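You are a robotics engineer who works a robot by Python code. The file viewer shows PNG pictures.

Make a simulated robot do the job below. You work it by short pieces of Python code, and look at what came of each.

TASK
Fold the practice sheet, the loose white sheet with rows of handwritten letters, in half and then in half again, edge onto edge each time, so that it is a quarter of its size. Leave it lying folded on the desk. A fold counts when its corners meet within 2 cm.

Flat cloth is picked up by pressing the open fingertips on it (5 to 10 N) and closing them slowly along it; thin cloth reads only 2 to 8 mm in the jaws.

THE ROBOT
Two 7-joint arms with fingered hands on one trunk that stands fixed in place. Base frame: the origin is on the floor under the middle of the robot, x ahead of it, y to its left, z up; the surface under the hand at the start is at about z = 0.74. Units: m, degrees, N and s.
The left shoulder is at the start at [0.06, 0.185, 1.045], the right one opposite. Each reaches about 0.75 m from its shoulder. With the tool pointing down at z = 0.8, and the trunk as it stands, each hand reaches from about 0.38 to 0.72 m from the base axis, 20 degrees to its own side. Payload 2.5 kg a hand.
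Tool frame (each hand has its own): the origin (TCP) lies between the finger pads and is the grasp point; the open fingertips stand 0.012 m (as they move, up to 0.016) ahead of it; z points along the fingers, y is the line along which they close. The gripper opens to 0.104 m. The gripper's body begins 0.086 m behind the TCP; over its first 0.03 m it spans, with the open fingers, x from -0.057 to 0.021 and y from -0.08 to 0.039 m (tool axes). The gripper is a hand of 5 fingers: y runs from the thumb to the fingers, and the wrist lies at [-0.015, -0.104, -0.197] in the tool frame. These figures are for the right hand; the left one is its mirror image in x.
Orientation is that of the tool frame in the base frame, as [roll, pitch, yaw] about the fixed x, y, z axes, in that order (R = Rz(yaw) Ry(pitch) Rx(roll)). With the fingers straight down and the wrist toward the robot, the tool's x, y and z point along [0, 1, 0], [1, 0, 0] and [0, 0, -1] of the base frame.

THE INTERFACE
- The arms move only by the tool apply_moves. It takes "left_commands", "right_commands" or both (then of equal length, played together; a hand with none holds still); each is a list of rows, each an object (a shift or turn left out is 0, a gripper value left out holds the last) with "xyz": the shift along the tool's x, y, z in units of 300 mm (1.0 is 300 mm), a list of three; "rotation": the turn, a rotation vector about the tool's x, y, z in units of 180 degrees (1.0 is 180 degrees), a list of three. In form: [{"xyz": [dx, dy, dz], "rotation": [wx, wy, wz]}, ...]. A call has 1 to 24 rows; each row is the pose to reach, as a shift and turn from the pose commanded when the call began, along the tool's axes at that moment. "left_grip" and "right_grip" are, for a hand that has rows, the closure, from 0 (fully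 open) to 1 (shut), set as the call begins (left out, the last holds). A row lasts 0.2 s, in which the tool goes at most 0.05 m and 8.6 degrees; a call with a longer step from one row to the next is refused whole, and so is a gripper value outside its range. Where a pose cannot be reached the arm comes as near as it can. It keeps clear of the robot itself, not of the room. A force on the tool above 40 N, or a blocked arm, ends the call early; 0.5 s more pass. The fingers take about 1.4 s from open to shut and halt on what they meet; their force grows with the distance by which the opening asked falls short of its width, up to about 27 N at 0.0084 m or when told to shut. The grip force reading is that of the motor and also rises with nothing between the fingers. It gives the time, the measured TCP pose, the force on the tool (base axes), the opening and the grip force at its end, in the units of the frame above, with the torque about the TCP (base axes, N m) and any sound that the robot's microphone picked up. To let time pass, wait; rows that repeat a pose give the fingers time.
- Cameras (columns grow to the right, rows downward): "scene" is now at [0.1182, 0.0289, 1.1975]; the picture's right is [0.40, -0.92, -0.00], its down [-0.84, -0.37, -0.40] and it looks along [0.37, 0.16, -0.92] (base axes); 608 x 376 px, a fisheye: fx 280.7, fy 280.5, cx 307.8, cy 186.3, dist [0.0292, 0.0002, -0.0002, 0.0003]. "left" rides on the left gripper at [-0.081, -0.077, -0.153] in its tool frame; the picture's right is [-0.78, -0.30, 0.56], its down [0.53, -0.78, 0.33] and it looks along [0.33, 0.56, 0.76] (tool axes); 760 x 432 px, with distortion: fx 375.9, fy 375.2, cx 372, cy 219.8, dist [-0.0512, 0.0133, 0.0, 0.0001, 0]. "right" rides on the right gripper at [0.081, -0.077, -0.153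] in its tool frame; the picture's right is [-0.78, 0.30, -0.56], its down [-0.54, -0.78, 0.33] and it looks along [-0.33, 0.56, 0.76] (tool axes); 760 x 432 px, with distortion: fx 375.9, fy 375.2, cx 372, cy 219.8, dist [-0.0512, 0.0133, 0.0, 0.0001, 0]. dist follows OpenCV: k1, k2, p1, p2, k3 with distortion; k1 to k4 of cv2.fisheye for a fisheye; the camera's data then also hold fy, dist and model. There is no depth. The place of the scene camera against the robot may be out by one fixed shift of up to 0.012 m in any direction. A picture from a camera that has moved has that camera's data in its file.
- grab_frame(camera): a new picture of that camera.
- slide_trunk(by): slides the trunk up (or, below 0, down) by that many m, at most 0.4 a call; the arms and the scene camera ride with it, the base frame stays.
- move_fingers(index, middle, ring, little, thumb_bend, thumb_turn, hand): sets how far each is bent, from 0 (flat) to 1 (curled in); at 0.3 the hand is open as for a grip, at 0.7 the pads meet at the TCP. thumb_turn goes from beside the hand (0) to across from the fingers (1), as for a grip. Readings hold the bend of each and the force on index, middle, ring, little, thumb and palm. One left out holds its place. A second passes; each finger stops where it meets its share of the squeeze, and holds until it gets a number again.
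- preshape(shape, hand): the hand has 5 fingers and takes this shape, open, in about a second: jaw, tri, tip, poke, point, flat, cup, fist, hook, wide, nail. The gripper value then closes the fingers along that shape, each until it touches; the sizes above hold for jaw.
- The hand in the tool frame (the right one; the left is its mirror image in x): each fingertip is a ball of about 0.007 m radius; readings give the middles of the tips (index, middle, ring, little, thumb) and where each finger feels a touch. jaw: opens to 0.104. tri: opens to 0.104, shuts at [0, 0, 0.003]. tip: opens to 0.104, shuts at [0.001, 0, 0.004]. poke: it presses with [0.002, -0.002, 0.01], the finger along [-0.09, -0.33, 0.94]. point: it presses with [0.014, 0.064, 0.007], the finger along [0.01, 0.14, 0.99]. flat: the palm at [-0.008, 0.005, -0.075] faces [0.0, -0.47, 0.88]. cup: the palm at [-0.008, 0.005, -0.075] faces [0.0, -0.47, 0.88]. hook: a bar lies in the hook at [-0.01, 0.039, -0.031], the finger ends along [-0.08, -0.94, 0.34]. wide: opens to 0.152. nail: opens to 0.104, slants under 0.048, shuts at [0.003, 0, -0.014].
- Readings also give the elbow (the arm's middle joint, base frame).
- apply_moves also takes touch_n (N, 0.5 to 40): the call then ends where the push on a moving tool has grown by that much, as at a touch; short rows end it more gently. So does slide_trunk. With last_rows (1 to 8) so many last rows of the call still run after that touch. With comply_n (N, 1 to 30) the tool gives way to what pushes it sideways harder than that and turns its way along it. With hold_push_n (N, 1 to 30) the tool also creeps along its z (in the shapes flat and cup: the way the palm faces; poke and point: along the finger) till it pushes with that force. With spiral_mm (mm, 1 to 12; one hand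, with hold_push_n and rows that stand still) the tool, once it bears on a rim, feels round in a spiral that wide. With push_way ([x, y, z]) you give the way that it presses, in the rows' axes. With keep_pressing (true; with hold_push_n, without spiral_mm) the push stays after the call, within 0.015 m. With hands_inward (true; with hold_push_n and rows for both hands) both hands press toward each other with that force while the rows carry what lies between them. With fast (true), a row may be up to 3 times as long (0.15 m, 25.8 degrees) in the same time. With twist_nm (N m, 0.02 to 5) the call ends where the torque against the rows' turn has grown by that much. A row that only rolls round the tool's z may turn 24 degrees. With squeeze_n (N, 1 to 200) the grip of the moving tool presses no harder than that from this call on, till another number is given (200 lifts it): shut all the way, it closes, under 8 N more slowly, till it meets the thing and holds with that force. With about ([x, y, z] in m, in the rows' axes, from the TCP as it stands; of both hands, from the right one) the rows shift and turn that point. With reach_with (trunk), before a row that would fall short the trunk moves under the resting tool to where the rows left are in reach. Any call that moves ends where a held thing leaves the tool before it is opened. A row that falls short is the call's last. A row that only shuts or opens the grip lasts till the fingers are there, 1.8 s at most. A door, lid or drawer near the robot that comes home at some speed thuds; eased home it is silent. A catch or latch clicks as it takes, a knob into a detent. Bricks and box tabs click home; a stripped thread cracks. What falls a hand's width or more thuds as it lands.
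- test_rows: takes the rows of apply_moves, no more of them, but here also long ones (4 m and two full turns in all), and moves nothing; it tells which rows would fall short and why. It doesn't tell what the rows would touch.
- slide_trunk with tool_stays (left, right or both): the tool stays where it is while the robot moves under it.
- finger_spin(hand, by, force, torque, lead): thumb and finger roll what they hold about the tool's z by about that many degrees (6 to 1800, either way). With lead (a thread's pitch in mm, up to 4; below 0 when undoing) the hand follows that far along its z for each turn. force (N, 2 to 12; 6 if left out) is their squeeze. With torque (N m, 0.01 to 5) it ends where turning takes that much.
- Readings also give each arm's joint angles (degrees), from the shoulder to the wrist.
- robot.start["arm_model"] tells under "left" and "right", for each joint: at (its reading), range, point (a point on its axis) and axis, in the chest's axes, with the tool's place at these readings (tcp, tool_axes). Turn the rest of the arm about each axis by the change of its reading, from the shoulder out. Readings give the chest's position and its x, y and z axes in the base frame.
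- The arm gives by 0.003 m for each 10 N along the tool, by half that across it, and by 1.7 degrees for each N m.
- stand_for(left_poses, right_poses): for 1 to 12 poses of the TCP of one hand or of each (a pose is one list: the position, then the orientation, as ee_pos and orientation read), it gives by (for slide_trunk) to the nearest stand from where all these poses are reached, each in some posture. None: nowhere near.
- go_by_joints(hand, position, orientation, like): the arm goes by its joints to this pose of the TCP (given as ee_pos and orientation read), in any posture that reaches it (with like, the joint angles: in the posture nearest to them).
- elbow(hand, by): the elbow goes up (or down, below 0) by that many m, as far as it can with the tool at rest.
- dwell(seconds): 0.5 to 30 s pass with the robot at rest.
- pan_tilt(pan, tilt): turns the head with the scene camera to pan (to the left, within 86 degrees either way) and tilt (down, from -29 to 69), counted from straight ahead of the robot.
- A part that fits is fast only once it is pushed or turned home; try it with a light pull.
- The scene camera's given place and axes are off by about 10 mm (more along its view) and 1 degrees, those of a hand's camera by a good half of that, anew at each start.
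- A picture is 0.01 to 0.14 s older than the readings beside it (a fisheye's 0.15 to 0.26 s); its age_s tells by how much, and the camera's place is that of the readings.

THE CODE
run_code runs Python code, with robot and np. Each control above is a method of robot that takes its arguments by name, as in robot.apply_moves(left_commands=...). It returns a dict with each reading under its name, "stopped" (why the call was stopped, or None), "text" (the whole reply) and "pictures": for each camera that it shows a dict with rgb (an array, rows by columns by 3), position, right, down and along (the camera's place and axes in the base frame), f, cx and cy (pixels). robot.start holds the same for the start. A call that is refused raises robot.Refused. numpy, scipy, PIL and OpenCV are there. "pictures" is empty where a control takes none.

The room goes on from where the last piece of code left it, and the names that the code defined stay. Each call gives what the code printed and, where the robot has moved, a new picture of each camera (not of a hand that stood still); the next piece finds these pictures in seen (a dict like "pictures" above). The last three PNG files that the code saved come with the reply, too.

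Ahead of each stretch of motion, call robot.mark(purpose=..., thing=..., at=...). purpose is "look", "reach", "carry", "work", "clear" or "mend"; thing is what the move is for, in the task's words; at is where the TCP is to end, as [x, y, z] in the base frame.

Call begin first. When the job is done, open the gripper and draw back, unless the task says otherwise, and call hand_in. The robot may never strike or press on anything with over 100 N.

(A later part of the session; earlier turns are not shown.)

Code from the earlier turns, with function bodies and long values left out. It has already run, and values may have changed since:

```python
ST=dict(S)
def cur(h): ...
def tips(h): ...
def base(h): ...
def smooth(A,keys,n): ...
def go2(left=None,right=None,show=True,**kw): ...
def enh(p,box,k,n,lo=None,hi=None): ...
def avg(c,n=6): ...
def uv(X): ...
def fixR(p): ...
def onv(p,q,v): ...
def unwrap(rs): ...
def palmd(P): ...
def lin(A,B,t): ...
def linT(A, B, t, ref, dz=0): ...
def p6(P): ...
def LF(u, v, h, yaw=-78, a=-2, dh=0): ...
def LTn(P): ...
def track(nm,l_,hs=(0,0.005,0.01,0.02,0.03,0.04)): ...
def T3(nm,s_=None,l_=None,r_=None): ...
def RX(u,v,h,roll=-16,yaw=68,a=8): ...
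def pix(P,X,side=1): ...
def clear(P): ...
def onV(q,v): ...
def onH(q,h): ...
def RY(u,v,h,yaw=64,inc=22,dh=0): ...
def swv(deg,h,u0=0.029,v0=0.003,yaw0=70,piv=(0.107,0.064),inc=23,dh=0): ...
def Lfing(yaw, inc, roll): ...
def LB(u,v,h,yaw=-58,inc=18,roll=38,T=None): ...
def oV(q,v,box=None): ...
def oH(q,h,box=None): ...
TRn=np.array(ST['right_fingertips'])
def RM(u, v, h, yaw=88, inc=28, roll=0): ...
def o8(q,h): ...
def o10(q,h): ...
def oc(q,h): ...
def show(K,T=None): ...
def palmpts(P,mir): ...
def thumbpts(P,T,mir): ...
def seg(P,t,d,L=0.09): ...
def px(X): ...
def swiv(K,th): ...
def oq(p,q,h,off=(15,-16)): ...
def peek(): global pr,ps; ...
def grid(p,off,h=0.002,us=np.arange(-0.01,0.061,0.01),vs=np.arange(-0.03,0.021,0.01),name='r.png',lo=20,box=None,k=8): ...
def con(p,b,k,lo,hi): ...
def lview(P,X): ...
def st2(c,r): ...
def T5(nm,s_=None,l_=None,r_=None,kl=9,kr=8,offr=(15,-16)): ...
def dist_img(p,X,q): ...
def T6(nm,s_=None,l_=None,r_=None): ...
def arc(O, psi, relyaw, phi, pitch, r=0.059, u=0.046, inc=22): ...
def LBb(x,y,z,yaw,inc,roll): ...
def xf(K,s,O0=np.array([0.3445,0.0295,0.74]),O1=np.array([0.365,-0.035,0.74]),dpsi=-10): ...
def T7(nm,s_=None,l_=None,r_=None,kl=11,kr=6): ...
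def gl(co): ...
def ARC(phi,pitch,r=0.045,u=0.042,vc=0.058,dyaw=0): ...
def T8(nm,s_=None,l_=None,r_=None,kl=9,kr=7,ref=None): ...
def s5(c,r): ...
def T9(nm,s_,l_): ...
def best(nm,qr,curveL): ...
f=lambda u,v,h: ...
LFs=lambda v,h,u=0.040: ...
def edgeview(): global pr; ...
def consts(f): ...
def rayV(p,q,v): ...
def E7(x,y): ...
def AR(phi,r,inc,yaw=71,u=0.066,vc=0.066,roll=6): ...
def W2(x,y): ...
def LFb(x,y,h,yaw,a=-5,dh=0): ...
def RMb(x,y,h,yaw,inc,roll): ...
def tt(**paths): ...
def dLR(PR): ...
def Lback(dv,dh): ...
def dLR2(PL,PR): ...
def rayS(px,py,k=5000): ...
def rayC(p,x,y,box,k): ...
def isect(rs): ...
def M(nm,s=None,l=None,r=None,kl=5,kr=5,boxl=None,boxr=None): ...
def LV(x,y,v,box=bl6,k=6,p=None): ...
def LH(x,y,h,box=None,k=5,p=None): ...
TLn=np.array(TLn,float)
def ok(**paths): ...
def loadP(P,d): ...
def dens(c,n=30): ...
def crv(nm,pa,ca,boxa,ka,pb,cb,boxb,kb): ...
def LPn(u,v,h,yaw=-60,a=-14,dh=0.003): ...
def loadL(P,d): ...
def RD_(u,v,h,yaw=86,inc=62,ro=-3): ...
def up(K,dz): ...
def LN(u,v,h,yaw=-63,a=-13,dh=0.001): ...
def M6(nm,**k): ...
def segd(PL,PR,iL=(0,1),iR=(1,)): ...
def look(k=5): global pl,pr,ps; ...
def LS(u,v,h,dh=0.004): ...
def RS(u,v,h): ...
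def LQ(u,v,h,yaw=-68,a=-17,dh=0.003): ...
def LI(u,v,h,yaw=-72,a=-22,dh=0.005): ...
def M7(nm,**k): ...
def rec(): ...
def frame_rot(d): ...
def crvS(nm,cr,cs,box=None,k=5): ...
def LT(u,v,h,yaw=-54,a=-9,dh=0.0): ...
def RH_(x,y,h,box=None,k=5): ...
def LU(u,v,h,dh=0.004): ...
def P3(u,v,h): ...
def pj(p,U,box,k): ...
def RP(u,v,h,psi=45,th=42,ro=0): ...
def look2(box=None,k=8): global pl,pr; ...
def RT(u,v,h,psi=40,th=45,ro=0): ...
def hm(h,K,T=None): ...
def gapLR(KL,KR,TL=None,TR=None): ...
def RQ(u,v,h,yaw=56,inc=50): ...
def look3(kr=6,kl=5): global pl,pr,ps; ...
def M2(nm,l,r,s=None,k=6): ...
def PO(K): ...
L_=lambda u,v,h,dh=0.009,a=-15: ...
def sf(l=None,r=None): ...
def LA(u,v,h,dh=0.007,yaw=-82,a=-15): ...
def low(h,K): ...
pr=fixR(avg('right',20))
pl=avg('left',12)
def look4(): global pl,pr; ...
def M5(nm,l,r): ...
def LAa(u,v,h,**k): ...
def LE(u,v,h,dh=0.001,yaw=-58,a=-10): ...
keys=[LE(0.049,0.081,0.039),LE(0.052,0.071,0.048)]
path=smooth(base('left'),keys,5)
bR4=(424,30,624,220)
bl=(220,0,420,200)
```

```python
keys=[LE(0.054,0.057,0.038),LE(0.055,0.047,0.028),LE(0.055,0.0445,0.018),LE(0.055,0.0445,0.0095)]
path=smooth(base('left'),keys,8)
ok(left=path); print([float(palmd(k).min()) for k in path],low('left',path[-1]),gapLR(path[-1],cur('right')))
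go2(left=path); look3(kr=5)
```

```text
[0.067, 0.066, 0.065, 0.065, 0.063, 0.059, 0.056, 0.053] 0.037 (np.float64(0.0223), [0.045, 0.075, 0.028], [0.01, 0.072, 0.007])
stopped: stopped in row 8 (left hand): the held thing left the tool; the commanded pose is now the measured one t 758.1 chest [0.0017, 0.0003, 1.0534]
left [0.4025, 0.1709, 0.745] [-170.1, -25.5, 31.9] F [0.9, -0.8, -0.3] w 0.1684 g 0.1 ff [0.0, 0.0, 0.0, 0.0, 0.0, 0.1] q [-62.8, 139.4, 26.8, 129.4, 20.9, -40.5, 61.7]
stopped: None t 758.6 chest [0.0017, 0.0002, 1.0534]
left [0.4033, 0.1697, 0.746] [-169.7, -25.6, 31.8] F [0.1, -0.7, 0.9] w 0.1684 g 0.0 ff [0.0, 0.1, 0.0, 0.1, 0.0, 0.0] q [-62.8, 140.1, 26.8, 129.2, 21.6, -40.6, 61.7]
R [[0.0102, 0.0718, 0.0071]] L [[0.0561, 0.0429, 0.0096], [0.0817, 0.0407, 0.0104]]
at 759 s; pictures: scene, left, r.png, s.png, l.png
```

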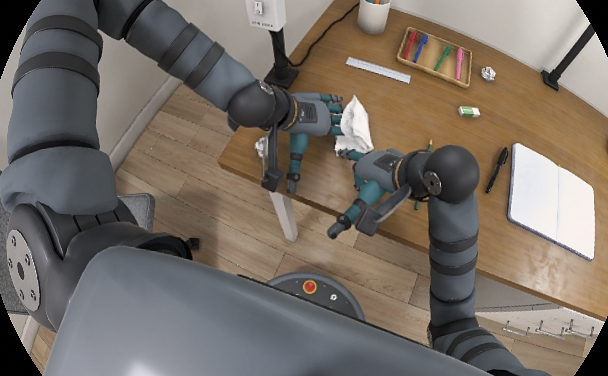

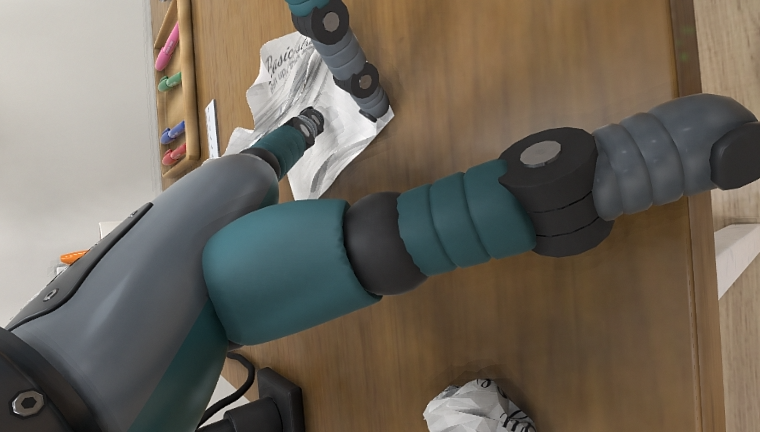

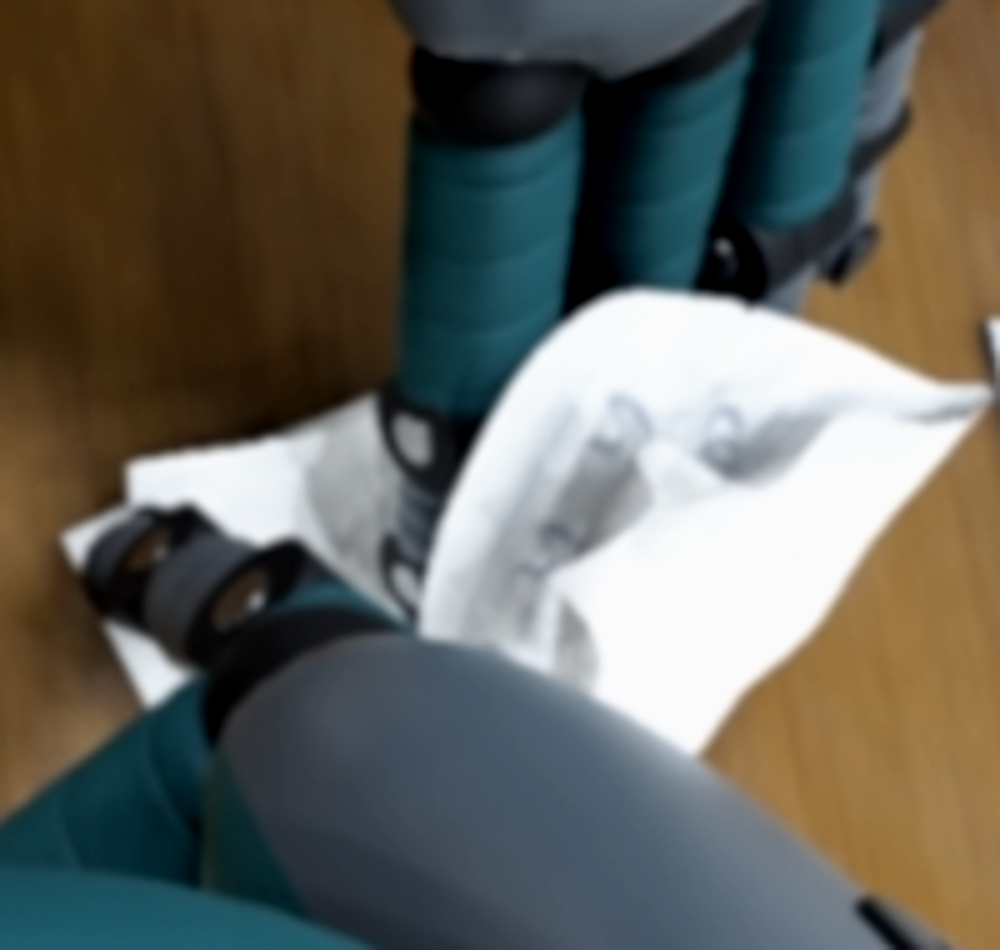

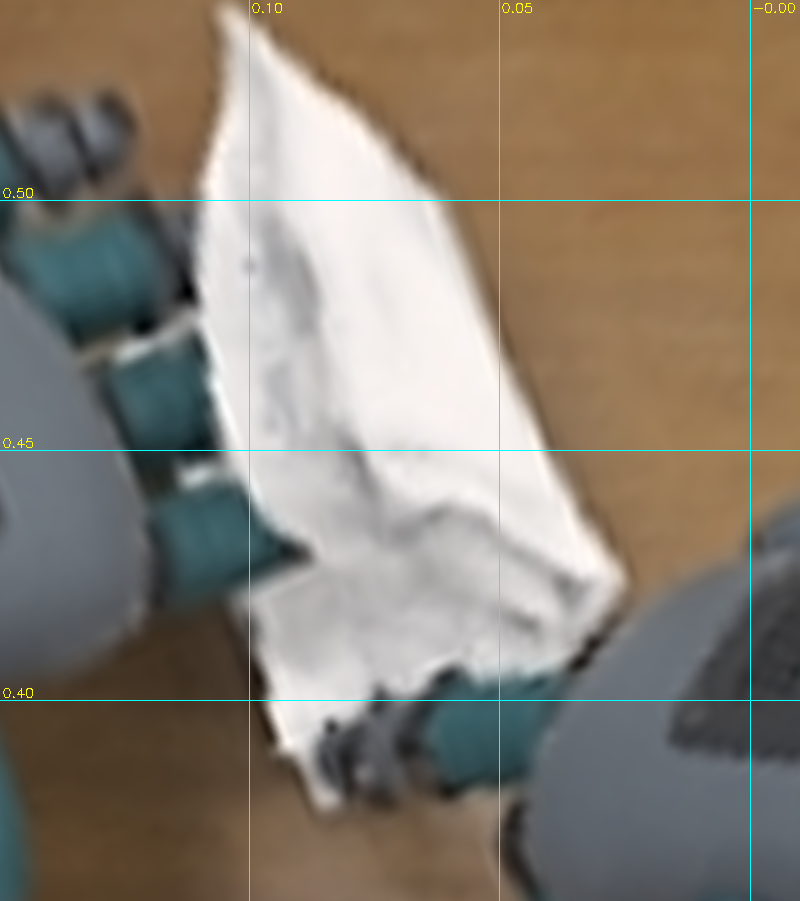

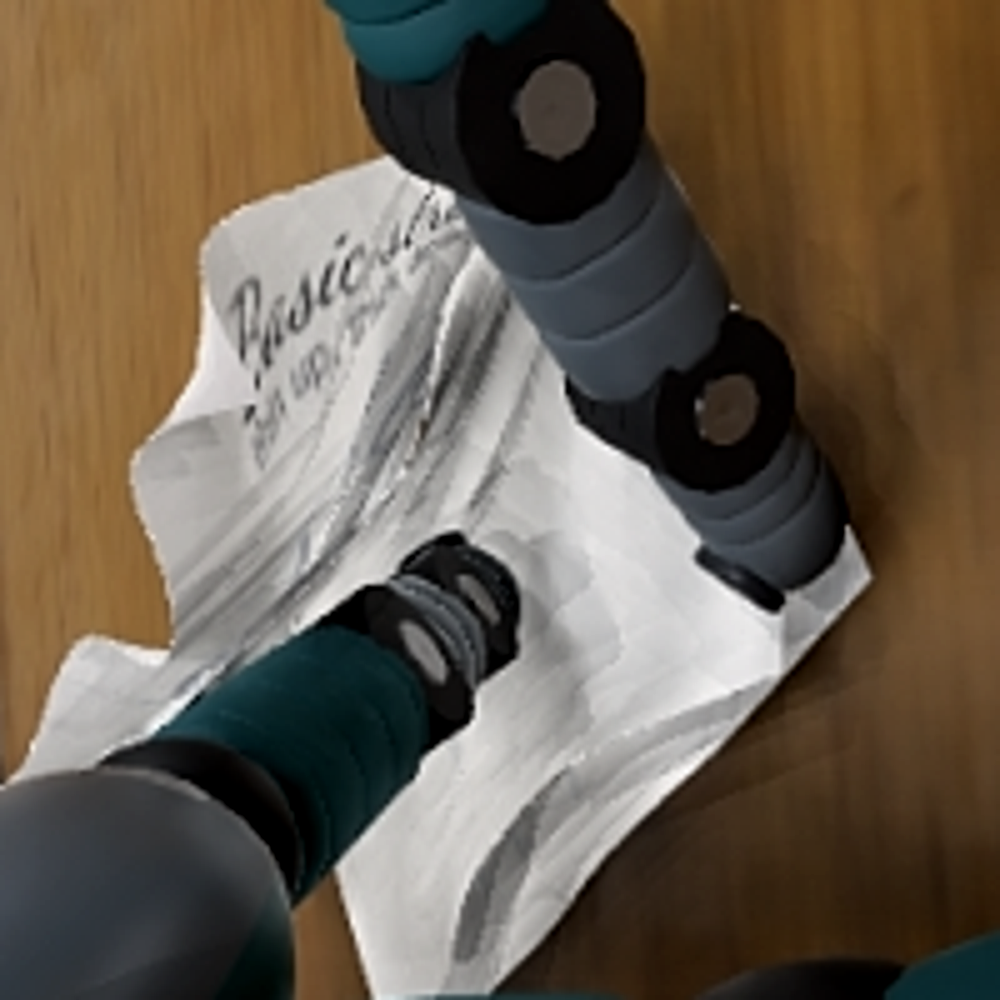

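```python
PG=LF(0.056,0.0455,0.0065,-58,-10,0.0)
K=loadL(PG,0.0035)
go2(left=[PG,K,K,K]); print(ST['left_mean force'],uv(tips('left')[:2]).round(4).tolist())
keys=[RQ(0.006,0.069,0.016),RQ(-0.012,0.048,0.026,62,53),RD_(-0.006,0.0,0.028,72,58,-2),RS(0.026,-0.016,0.02),RS(0.049,-0.008,0.0105)]
path=smooth(base('right'),keys,14)
print(np.round([uv(k[0]+k[1]@TRn[1])[0] for k in path],3).tolist())
ok(right=path)
robot.mark(purpose='mend',thing='second fold of the practice sheet',at=np.round(path[-1][0],3).tolist())
go2(right=path)
pr=fixR(avg('right',1)); c=pj(pr,(0.055,0.04,0.03),(0,0,760,432),1).astype(int); y0=max(0,c[1]-100); bR4=(c[0]-105,y0,c[0]+105,y0+200); print(bR4)
bl=(210,10,410,220); look3(kr=5)
```

```text
stopped: None t 759.5 chest [0.0013, 0.0001, 1.0534]
left [0.403, 0.1711, 0.7411] [-170.7, -23.5, 32.0] F [0.4, -0.9, 2.4] w 0.1686 g 0.2 ff [0.0, 0.1, 0.0, 0.1, 0.0, 0.0] q [-62.8, 138.5, 26.1, 127.8, 21.6, -36.9, 60.9]
[-0.15, -0.38, 2.65] [[0.0563, 0.0431, 0.0073], [0.0819, 0.0406, 0.0082]]
[[0.007, 0.07, 0.014], [0.002, 0.065, 0.021], [-0.005, 0.058, 0.025], [-0.012, 0.048, 0.026], [-0.016, 0.036, 0.027], [-0.017, 0.024, 0.028], [-0.013, 0.012, 0.028], [-0.007, 0.002, 0.028], [0.0, -0.007, 0.027], [0.009, -0.014, 0.025], [0.019, -0.016, 0.022], [0.03, -0.015, 0.019], [0.04, -0.012, 0.014], [0.049, -0.008, 0.01]]
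stopped: None t 762.9 chest [0.0038, -0.0009, 1.0536]
right [0.4363, -0.0781, 0.7735] [-156.5, 1.7, 172.6] F [0.5, 1.0, -0.9] w 0.0987 g 0.1 ff [0.0, 0.1, 0.0, 0.1, 0.0, 0.0] q [51.1, 19.5, -44.7, 92.0, -123.3, 103.0, 147.5]
(np.int64(371), 0, np.int64(581), 200)
R [[0.0474, -0.0088, 0.0092]] L [[0.0562, 0.0431, 0.007], [0.0817, 0.0406, 0.0078]]
at 763 s; pictures: scene, right, left, r.png, s.png, l.png
```

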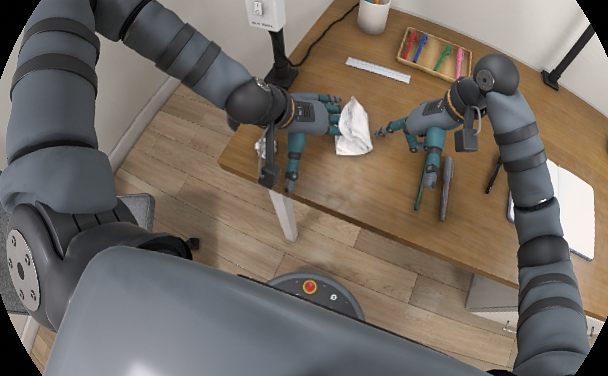

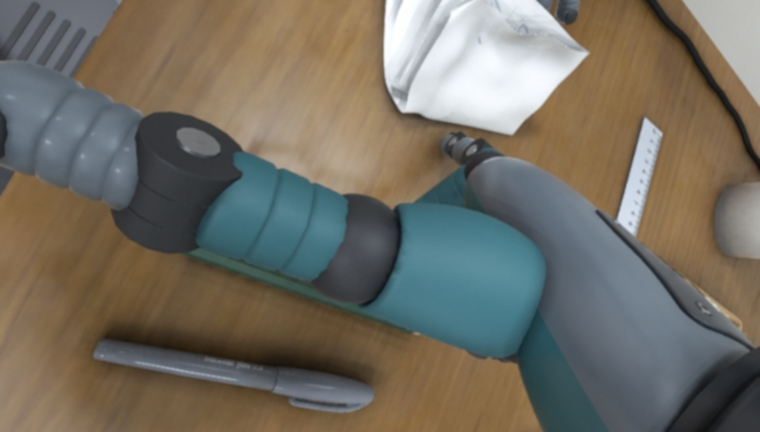

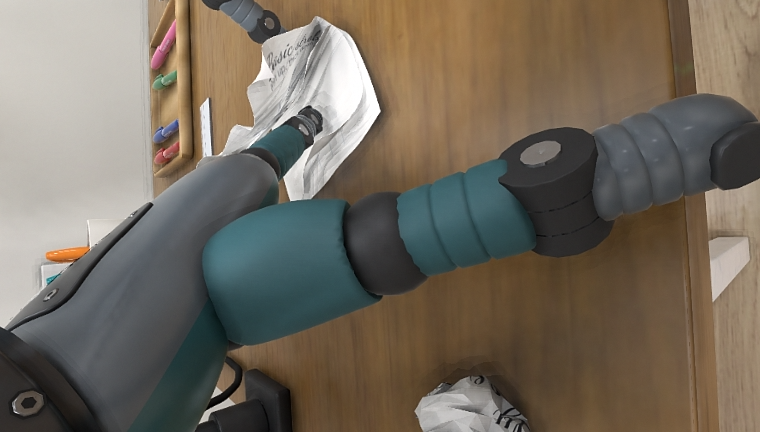

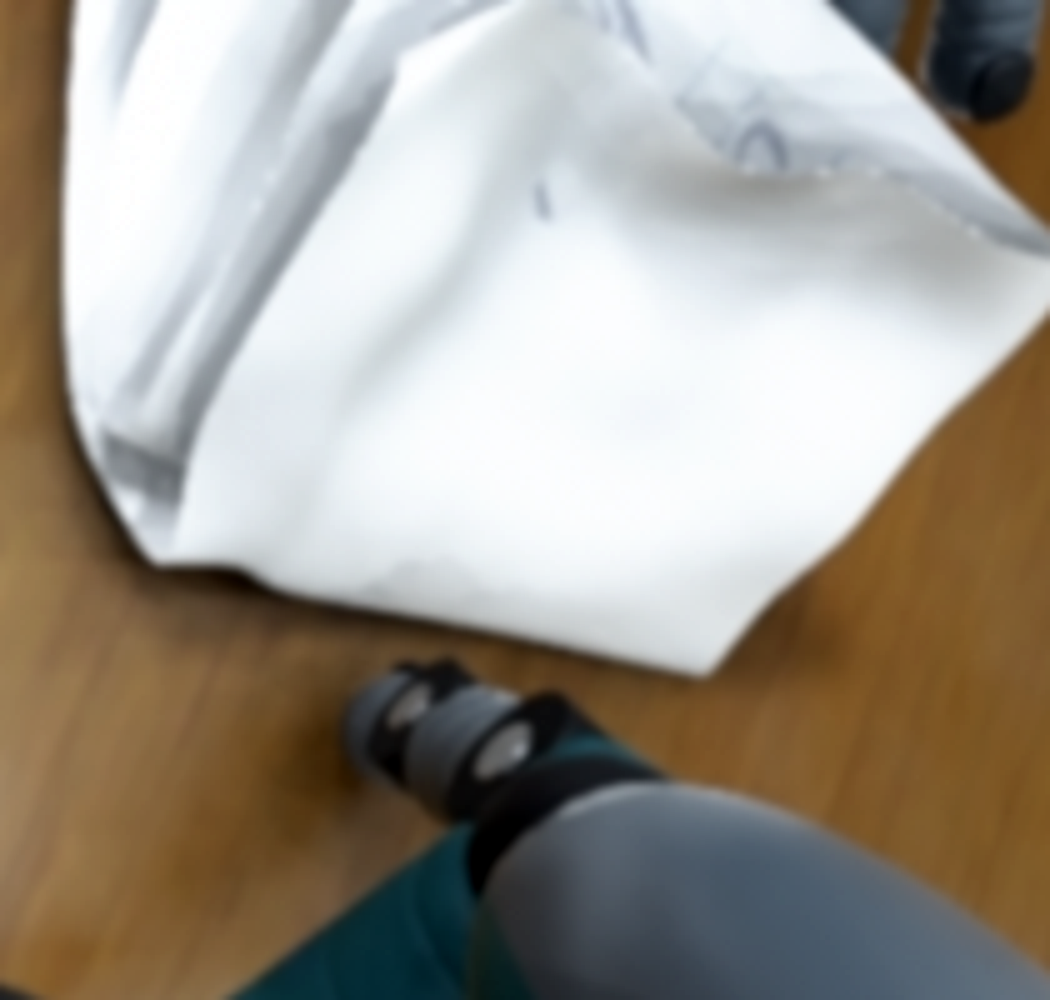

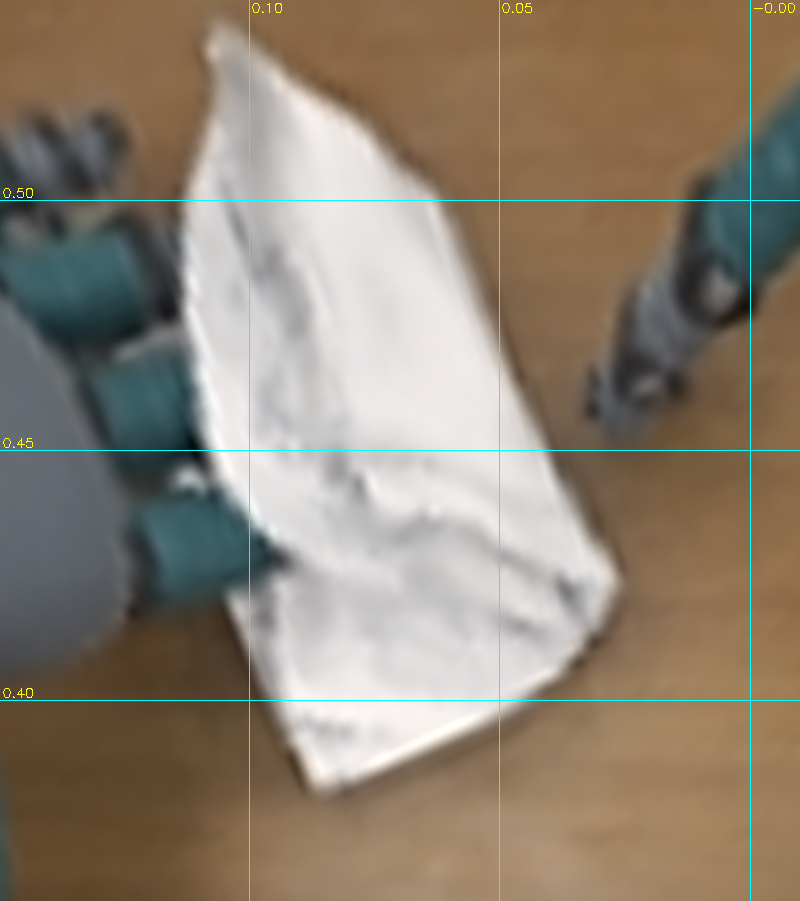

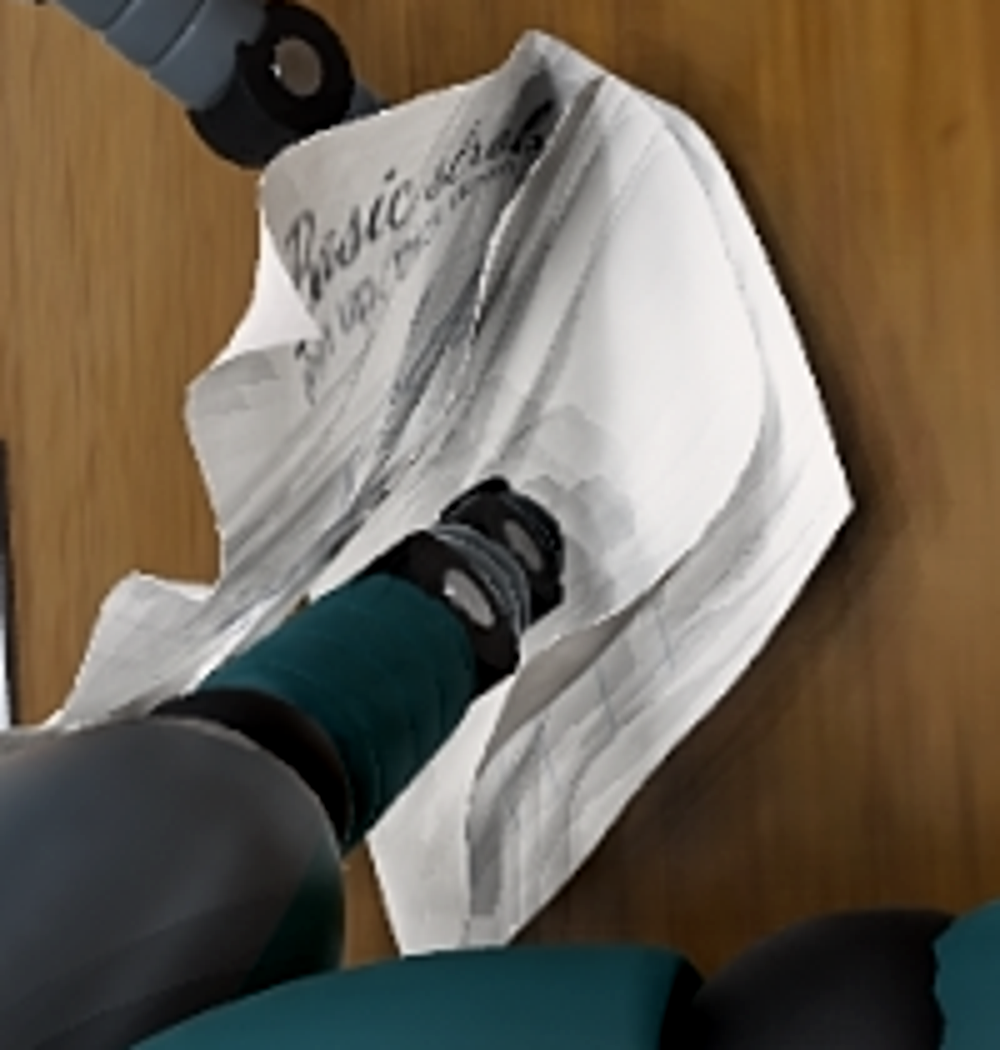

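```python
bR4=tuple(int(x) for x in bR4)
def M2(nm,l,r,s=None,k=5): return M(nm,s=s,l=l,r=r,kr=k,boxr=bR4)
M2('outer near',(532,30),(157,567)); M2('inner near',(608,75),(110,432)); M2('LR',(853,505),(75,0)) if False else None
M('outer near s',s=(622,580),r=(157,567),kr=5,boxr=bR4); M('O',s=(438,198),r=(710,678),kr=5,boxr=bR4)
crvS('fold',[(240,568),(290,595),(400,618),(500,637),(600,658),(710,678)],[(622,580),(590,545),(560,490),(520,400),(480,295),(438,198)],bR4,5)
enh(pr,(380,60,440,125),14,'r.png',90,255); enh(pl,(285,10,365,90),12,'l.png',70,255)
print(ST['left_wrist_force'])
```

```text
outer near [0.013, 0.0085, 0.0149] [0.0001, 0.0001]
inner near [0.0074, 0.0235, 0.0141] [0.0006, 0.0006]
outer near s [0.0145, 0.01, 0.0094] [0.0016, 0.0016]
O [0.1046, 0.0044, 0.0043] [0.0034, 0.0034]
fold [[0.0298, 0.0119, 0.0065, 0.0], [0.0402, 0.0106, 0.0018, 0.0], [0.0582, 0.0092, 0.0007, 0.0001], [0.074, 0.0077, 0.0015, 0.0], [0.0917, 0.006, 0.0013, 0.0], [0.1046, 0.0044, 0.0043, 0.0034]]
[-0.7, -0.6, 3.4]
at 763 s; pictures: r.png, l.png
```

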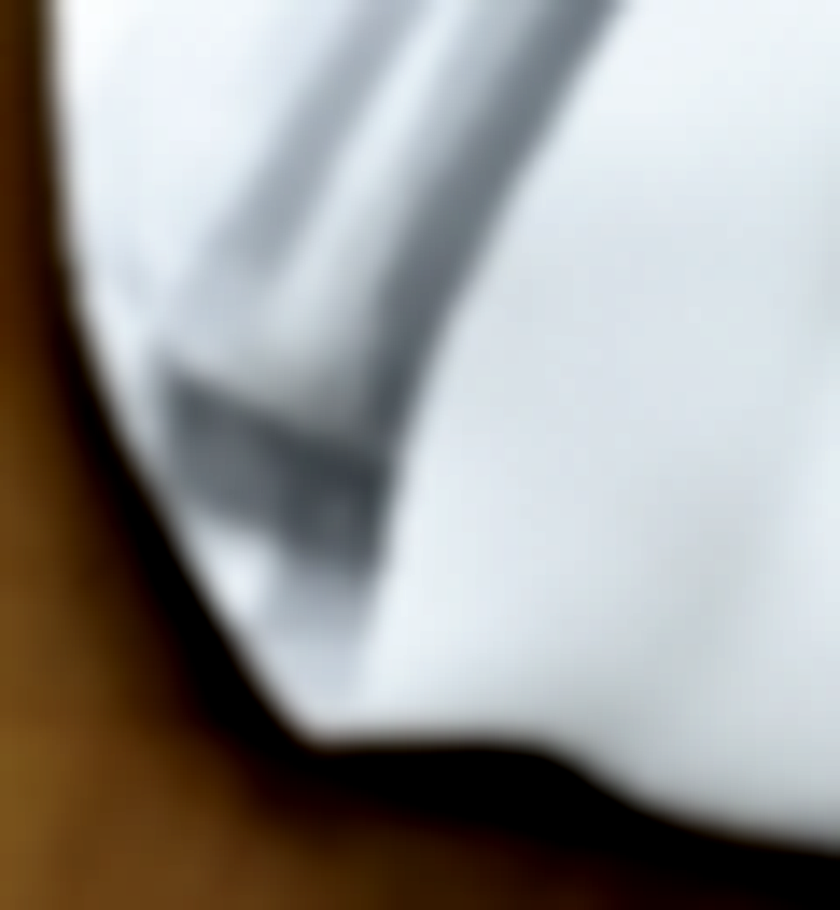

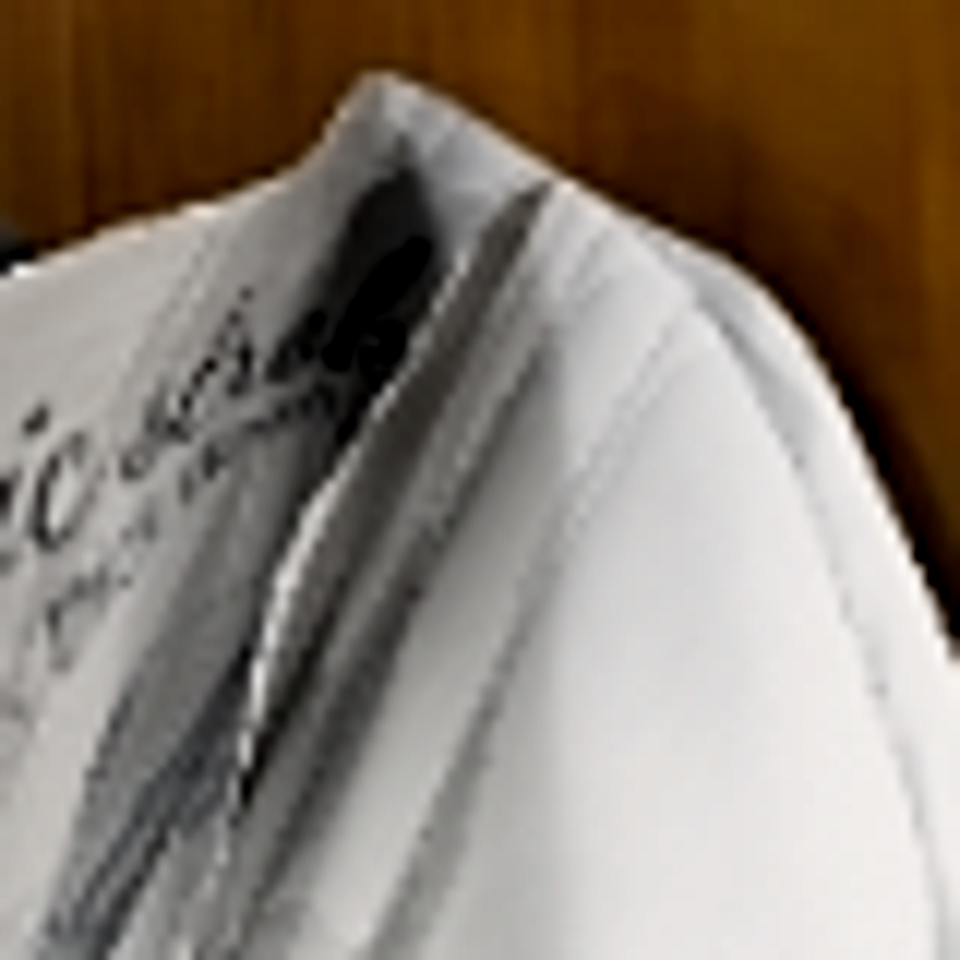

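```python
pR=smooth(base('right'),[RS(0.062,-0.005,0.0102),RS(0.0705,0.0025,0.0098)],4)
ok(right=pR); go2(right=pR)
def LN(u,v,h,dh=0.0,yaw=-58,a=-10): return LF(u,v+0.002,h-0.001,yaw,a,dh)
keys=[LN(0.056,0.0425,0.0105),LN(0.056,0.036,0.0105),LN(0.056,0.029,0.0105)]
path=smooth(base('left'),keys,6)
print(tt(left=path+[LN(0.056,0.019,0.008)]))
ok(left=path); go2(left=path); look3(kr=5)
```

```text
stopped: None t 764.2 chest [0.0039, -0.0007, 1.0536]
right [0.4515, -0.0585, 0.7747] [-156.5, 1.7, 172.6] F [0.7, 0.6, 0.4] w 0.0987 g 0.0 ff [0.0, 0.0, 0.0, 0.0, 0.1, 0.0] q [53.8, 15.3, -46.2, 85.6, -124.6, 101.5, 146.5]
every row is in reach
stopped: stopped in row 5 (left hand): the held thing left the tool; the commanded pose is now the measured one t 765.5 chest [0.0043, -0.0005, 1.0536]
left [0.4036, 0.1675, 0.7461] [-170.0, -23.3, 31.8] F [0.3, 0.0, -0.4] w 0.1682 g 0.1 ff [0.0, 0.1, 0.0, 0.0, 0.1, 0.0] q [-61.7, 140.2, 26.4, 128.1, 23.9, -37.3, 60.9]
stopped: None t 766.6 chest [0.0049, 0.0017, 1.0528]
left [0.4089, 0.1571, 0.7477] [-169.9, -23.5, 31.9] F [-0.3, 0.0, -0.1] w 0.1682 g 0.1 ff [0.0, 0.1, 0.0, 0.0, 0.0, 0.1] q [-62.5, 142.8, 28.1, 126.9, 25.7, -37.6, 61.6]
R [[0.0702, 0.0017, 0.0097]] L [[0.0559, 0.0297, 0.0127], [0.081, 0.0262, 0.0107]]
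at 767 s; pictures: scene, right, left, r.png, s.png, l.png
```

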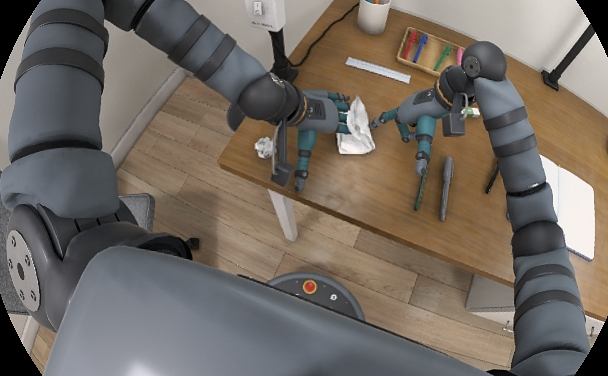

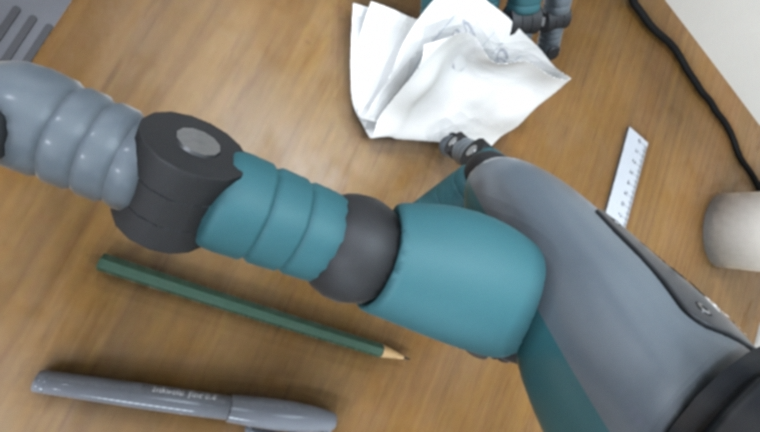

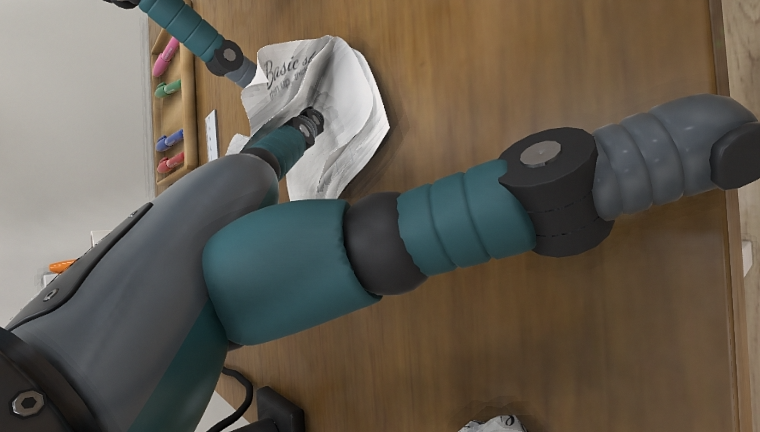

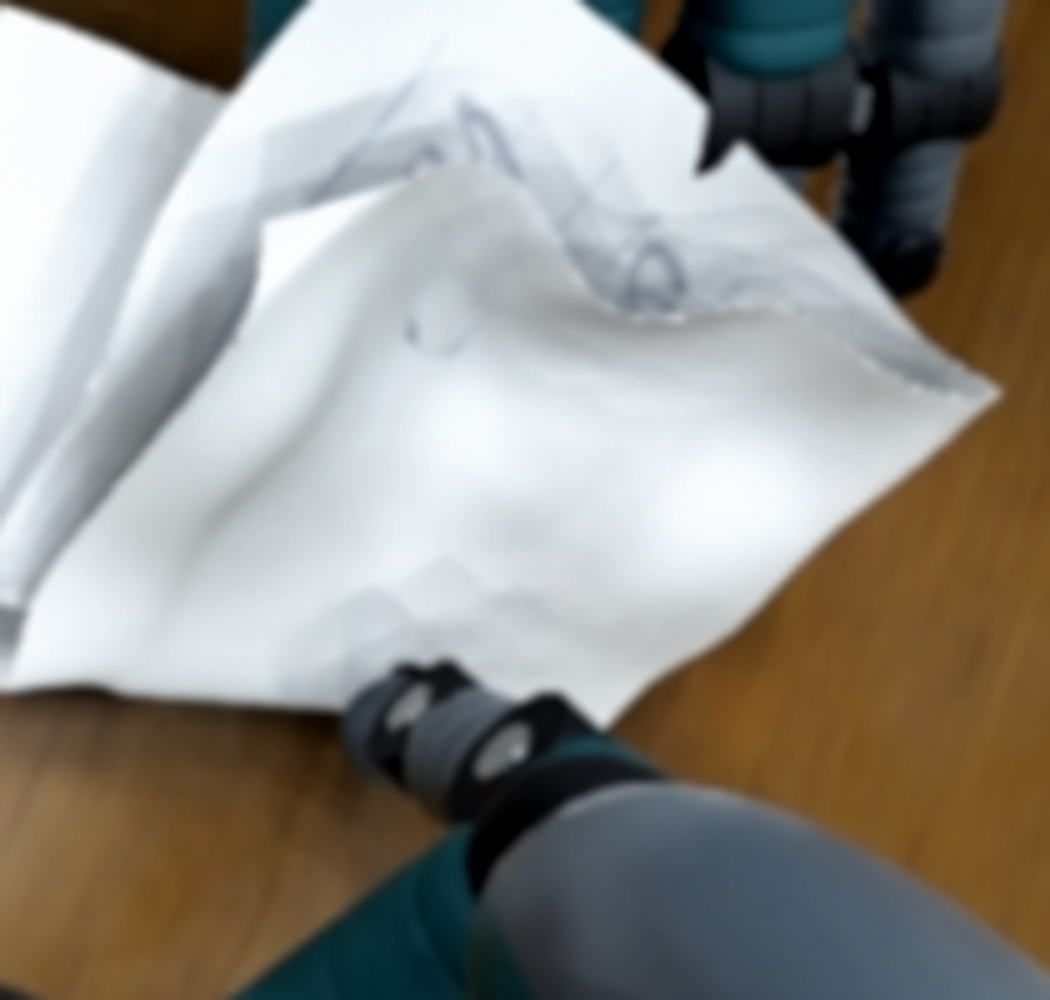

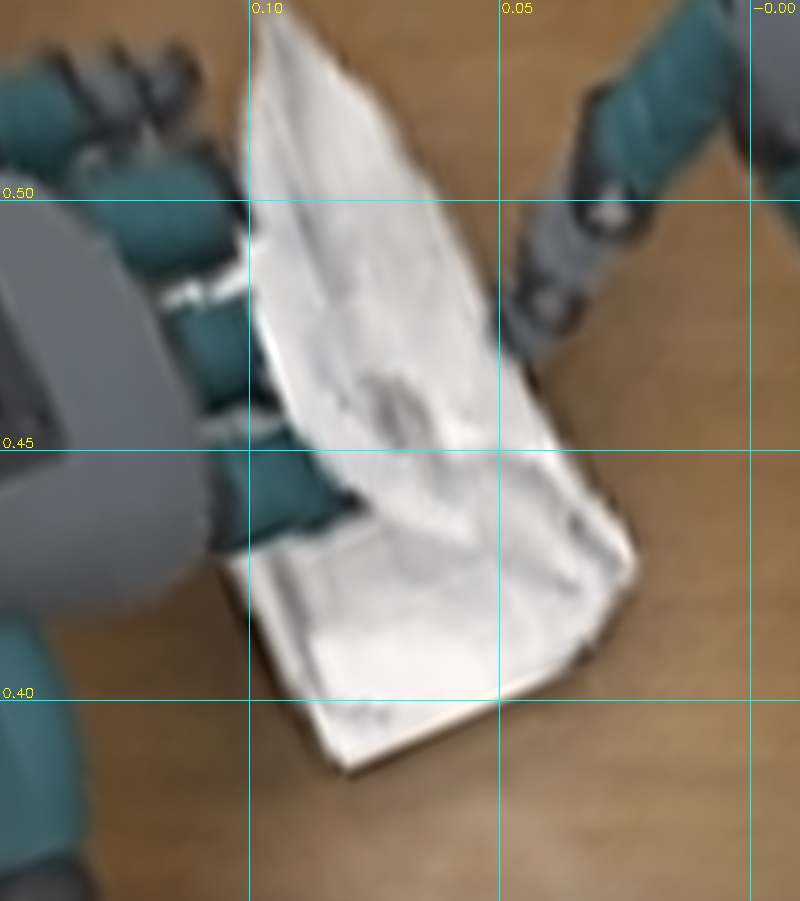

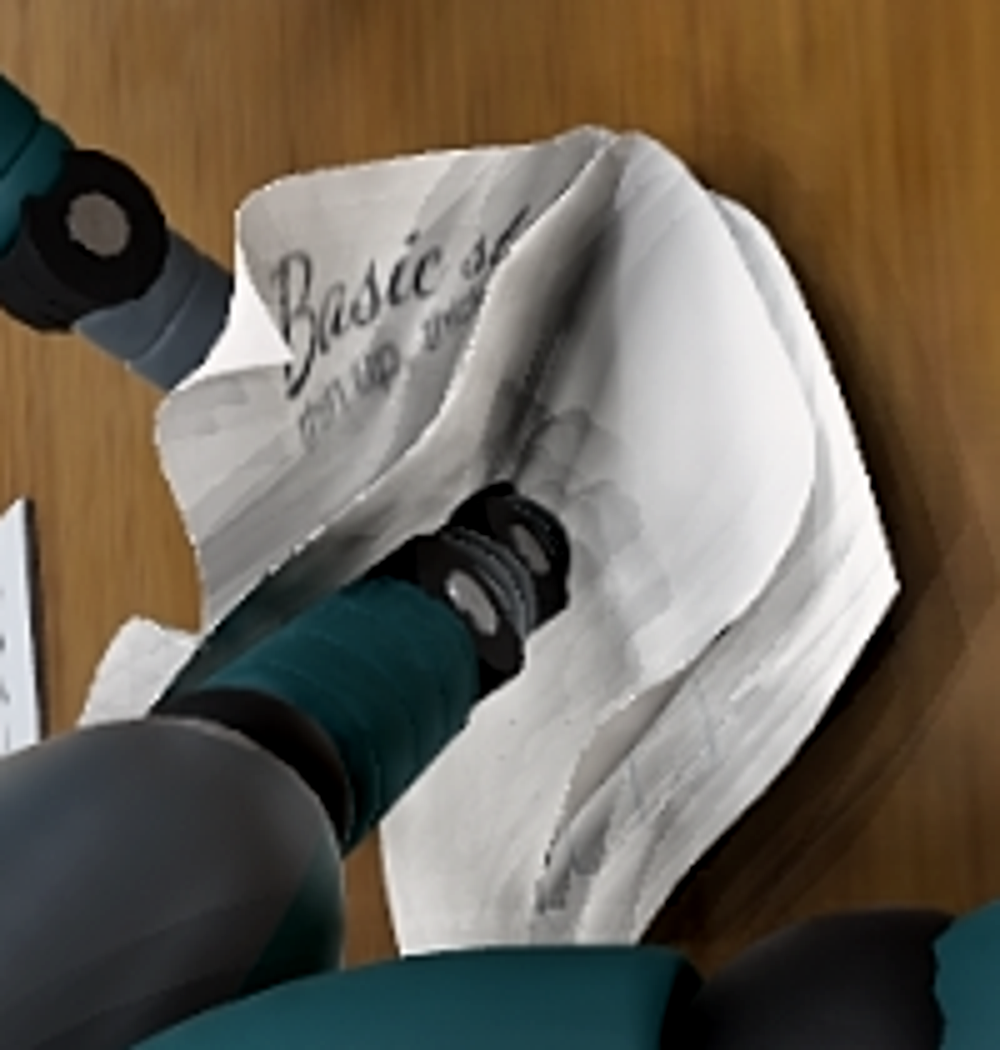

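```python
def LN(u,v,h,dh=0.001,yaw=-57,a=-10): return LF(u,v,h-0.001,yaw,a,dh)
keys=[LN(0.0555,0.0245,0.0105),LN(0.055,0.0195,0.0095),LN(0.055,0.019,0.0075)]
path=smooth(base('left'),keys,6)
ok(left=path); print(gapLR(path[-1],cur('right'))); go2(left=path); look3(kr=5)
```

```text
(np.float64(-0.0013), [0.08, 0.015, 0.007], [0.07, 0.002, 0.01])
stopped: None t 768.1 chest [0.0039, -0.0003, 1.0555]
left [0.4123, 0.1439, 0.7445] [-169.9, -25.5, 32.8] F [-0.7, 1.0, 1.2] w 0.1682 g 0.0 ff [0.1, 0.1, 0.0, 0.0, 0.0, 0.1] q [-66.6, 144.8, 32.3, 126.8, 25.3, -43.8, 62.9]
R [[0.0701, -0.0005, 0.0089]] L [[0.0543, 0.0163, 0.009], [0.08, 0.0146, 0.0083]]
at 768 s; pictures: scene, left, r.png, s.png, l.png
```

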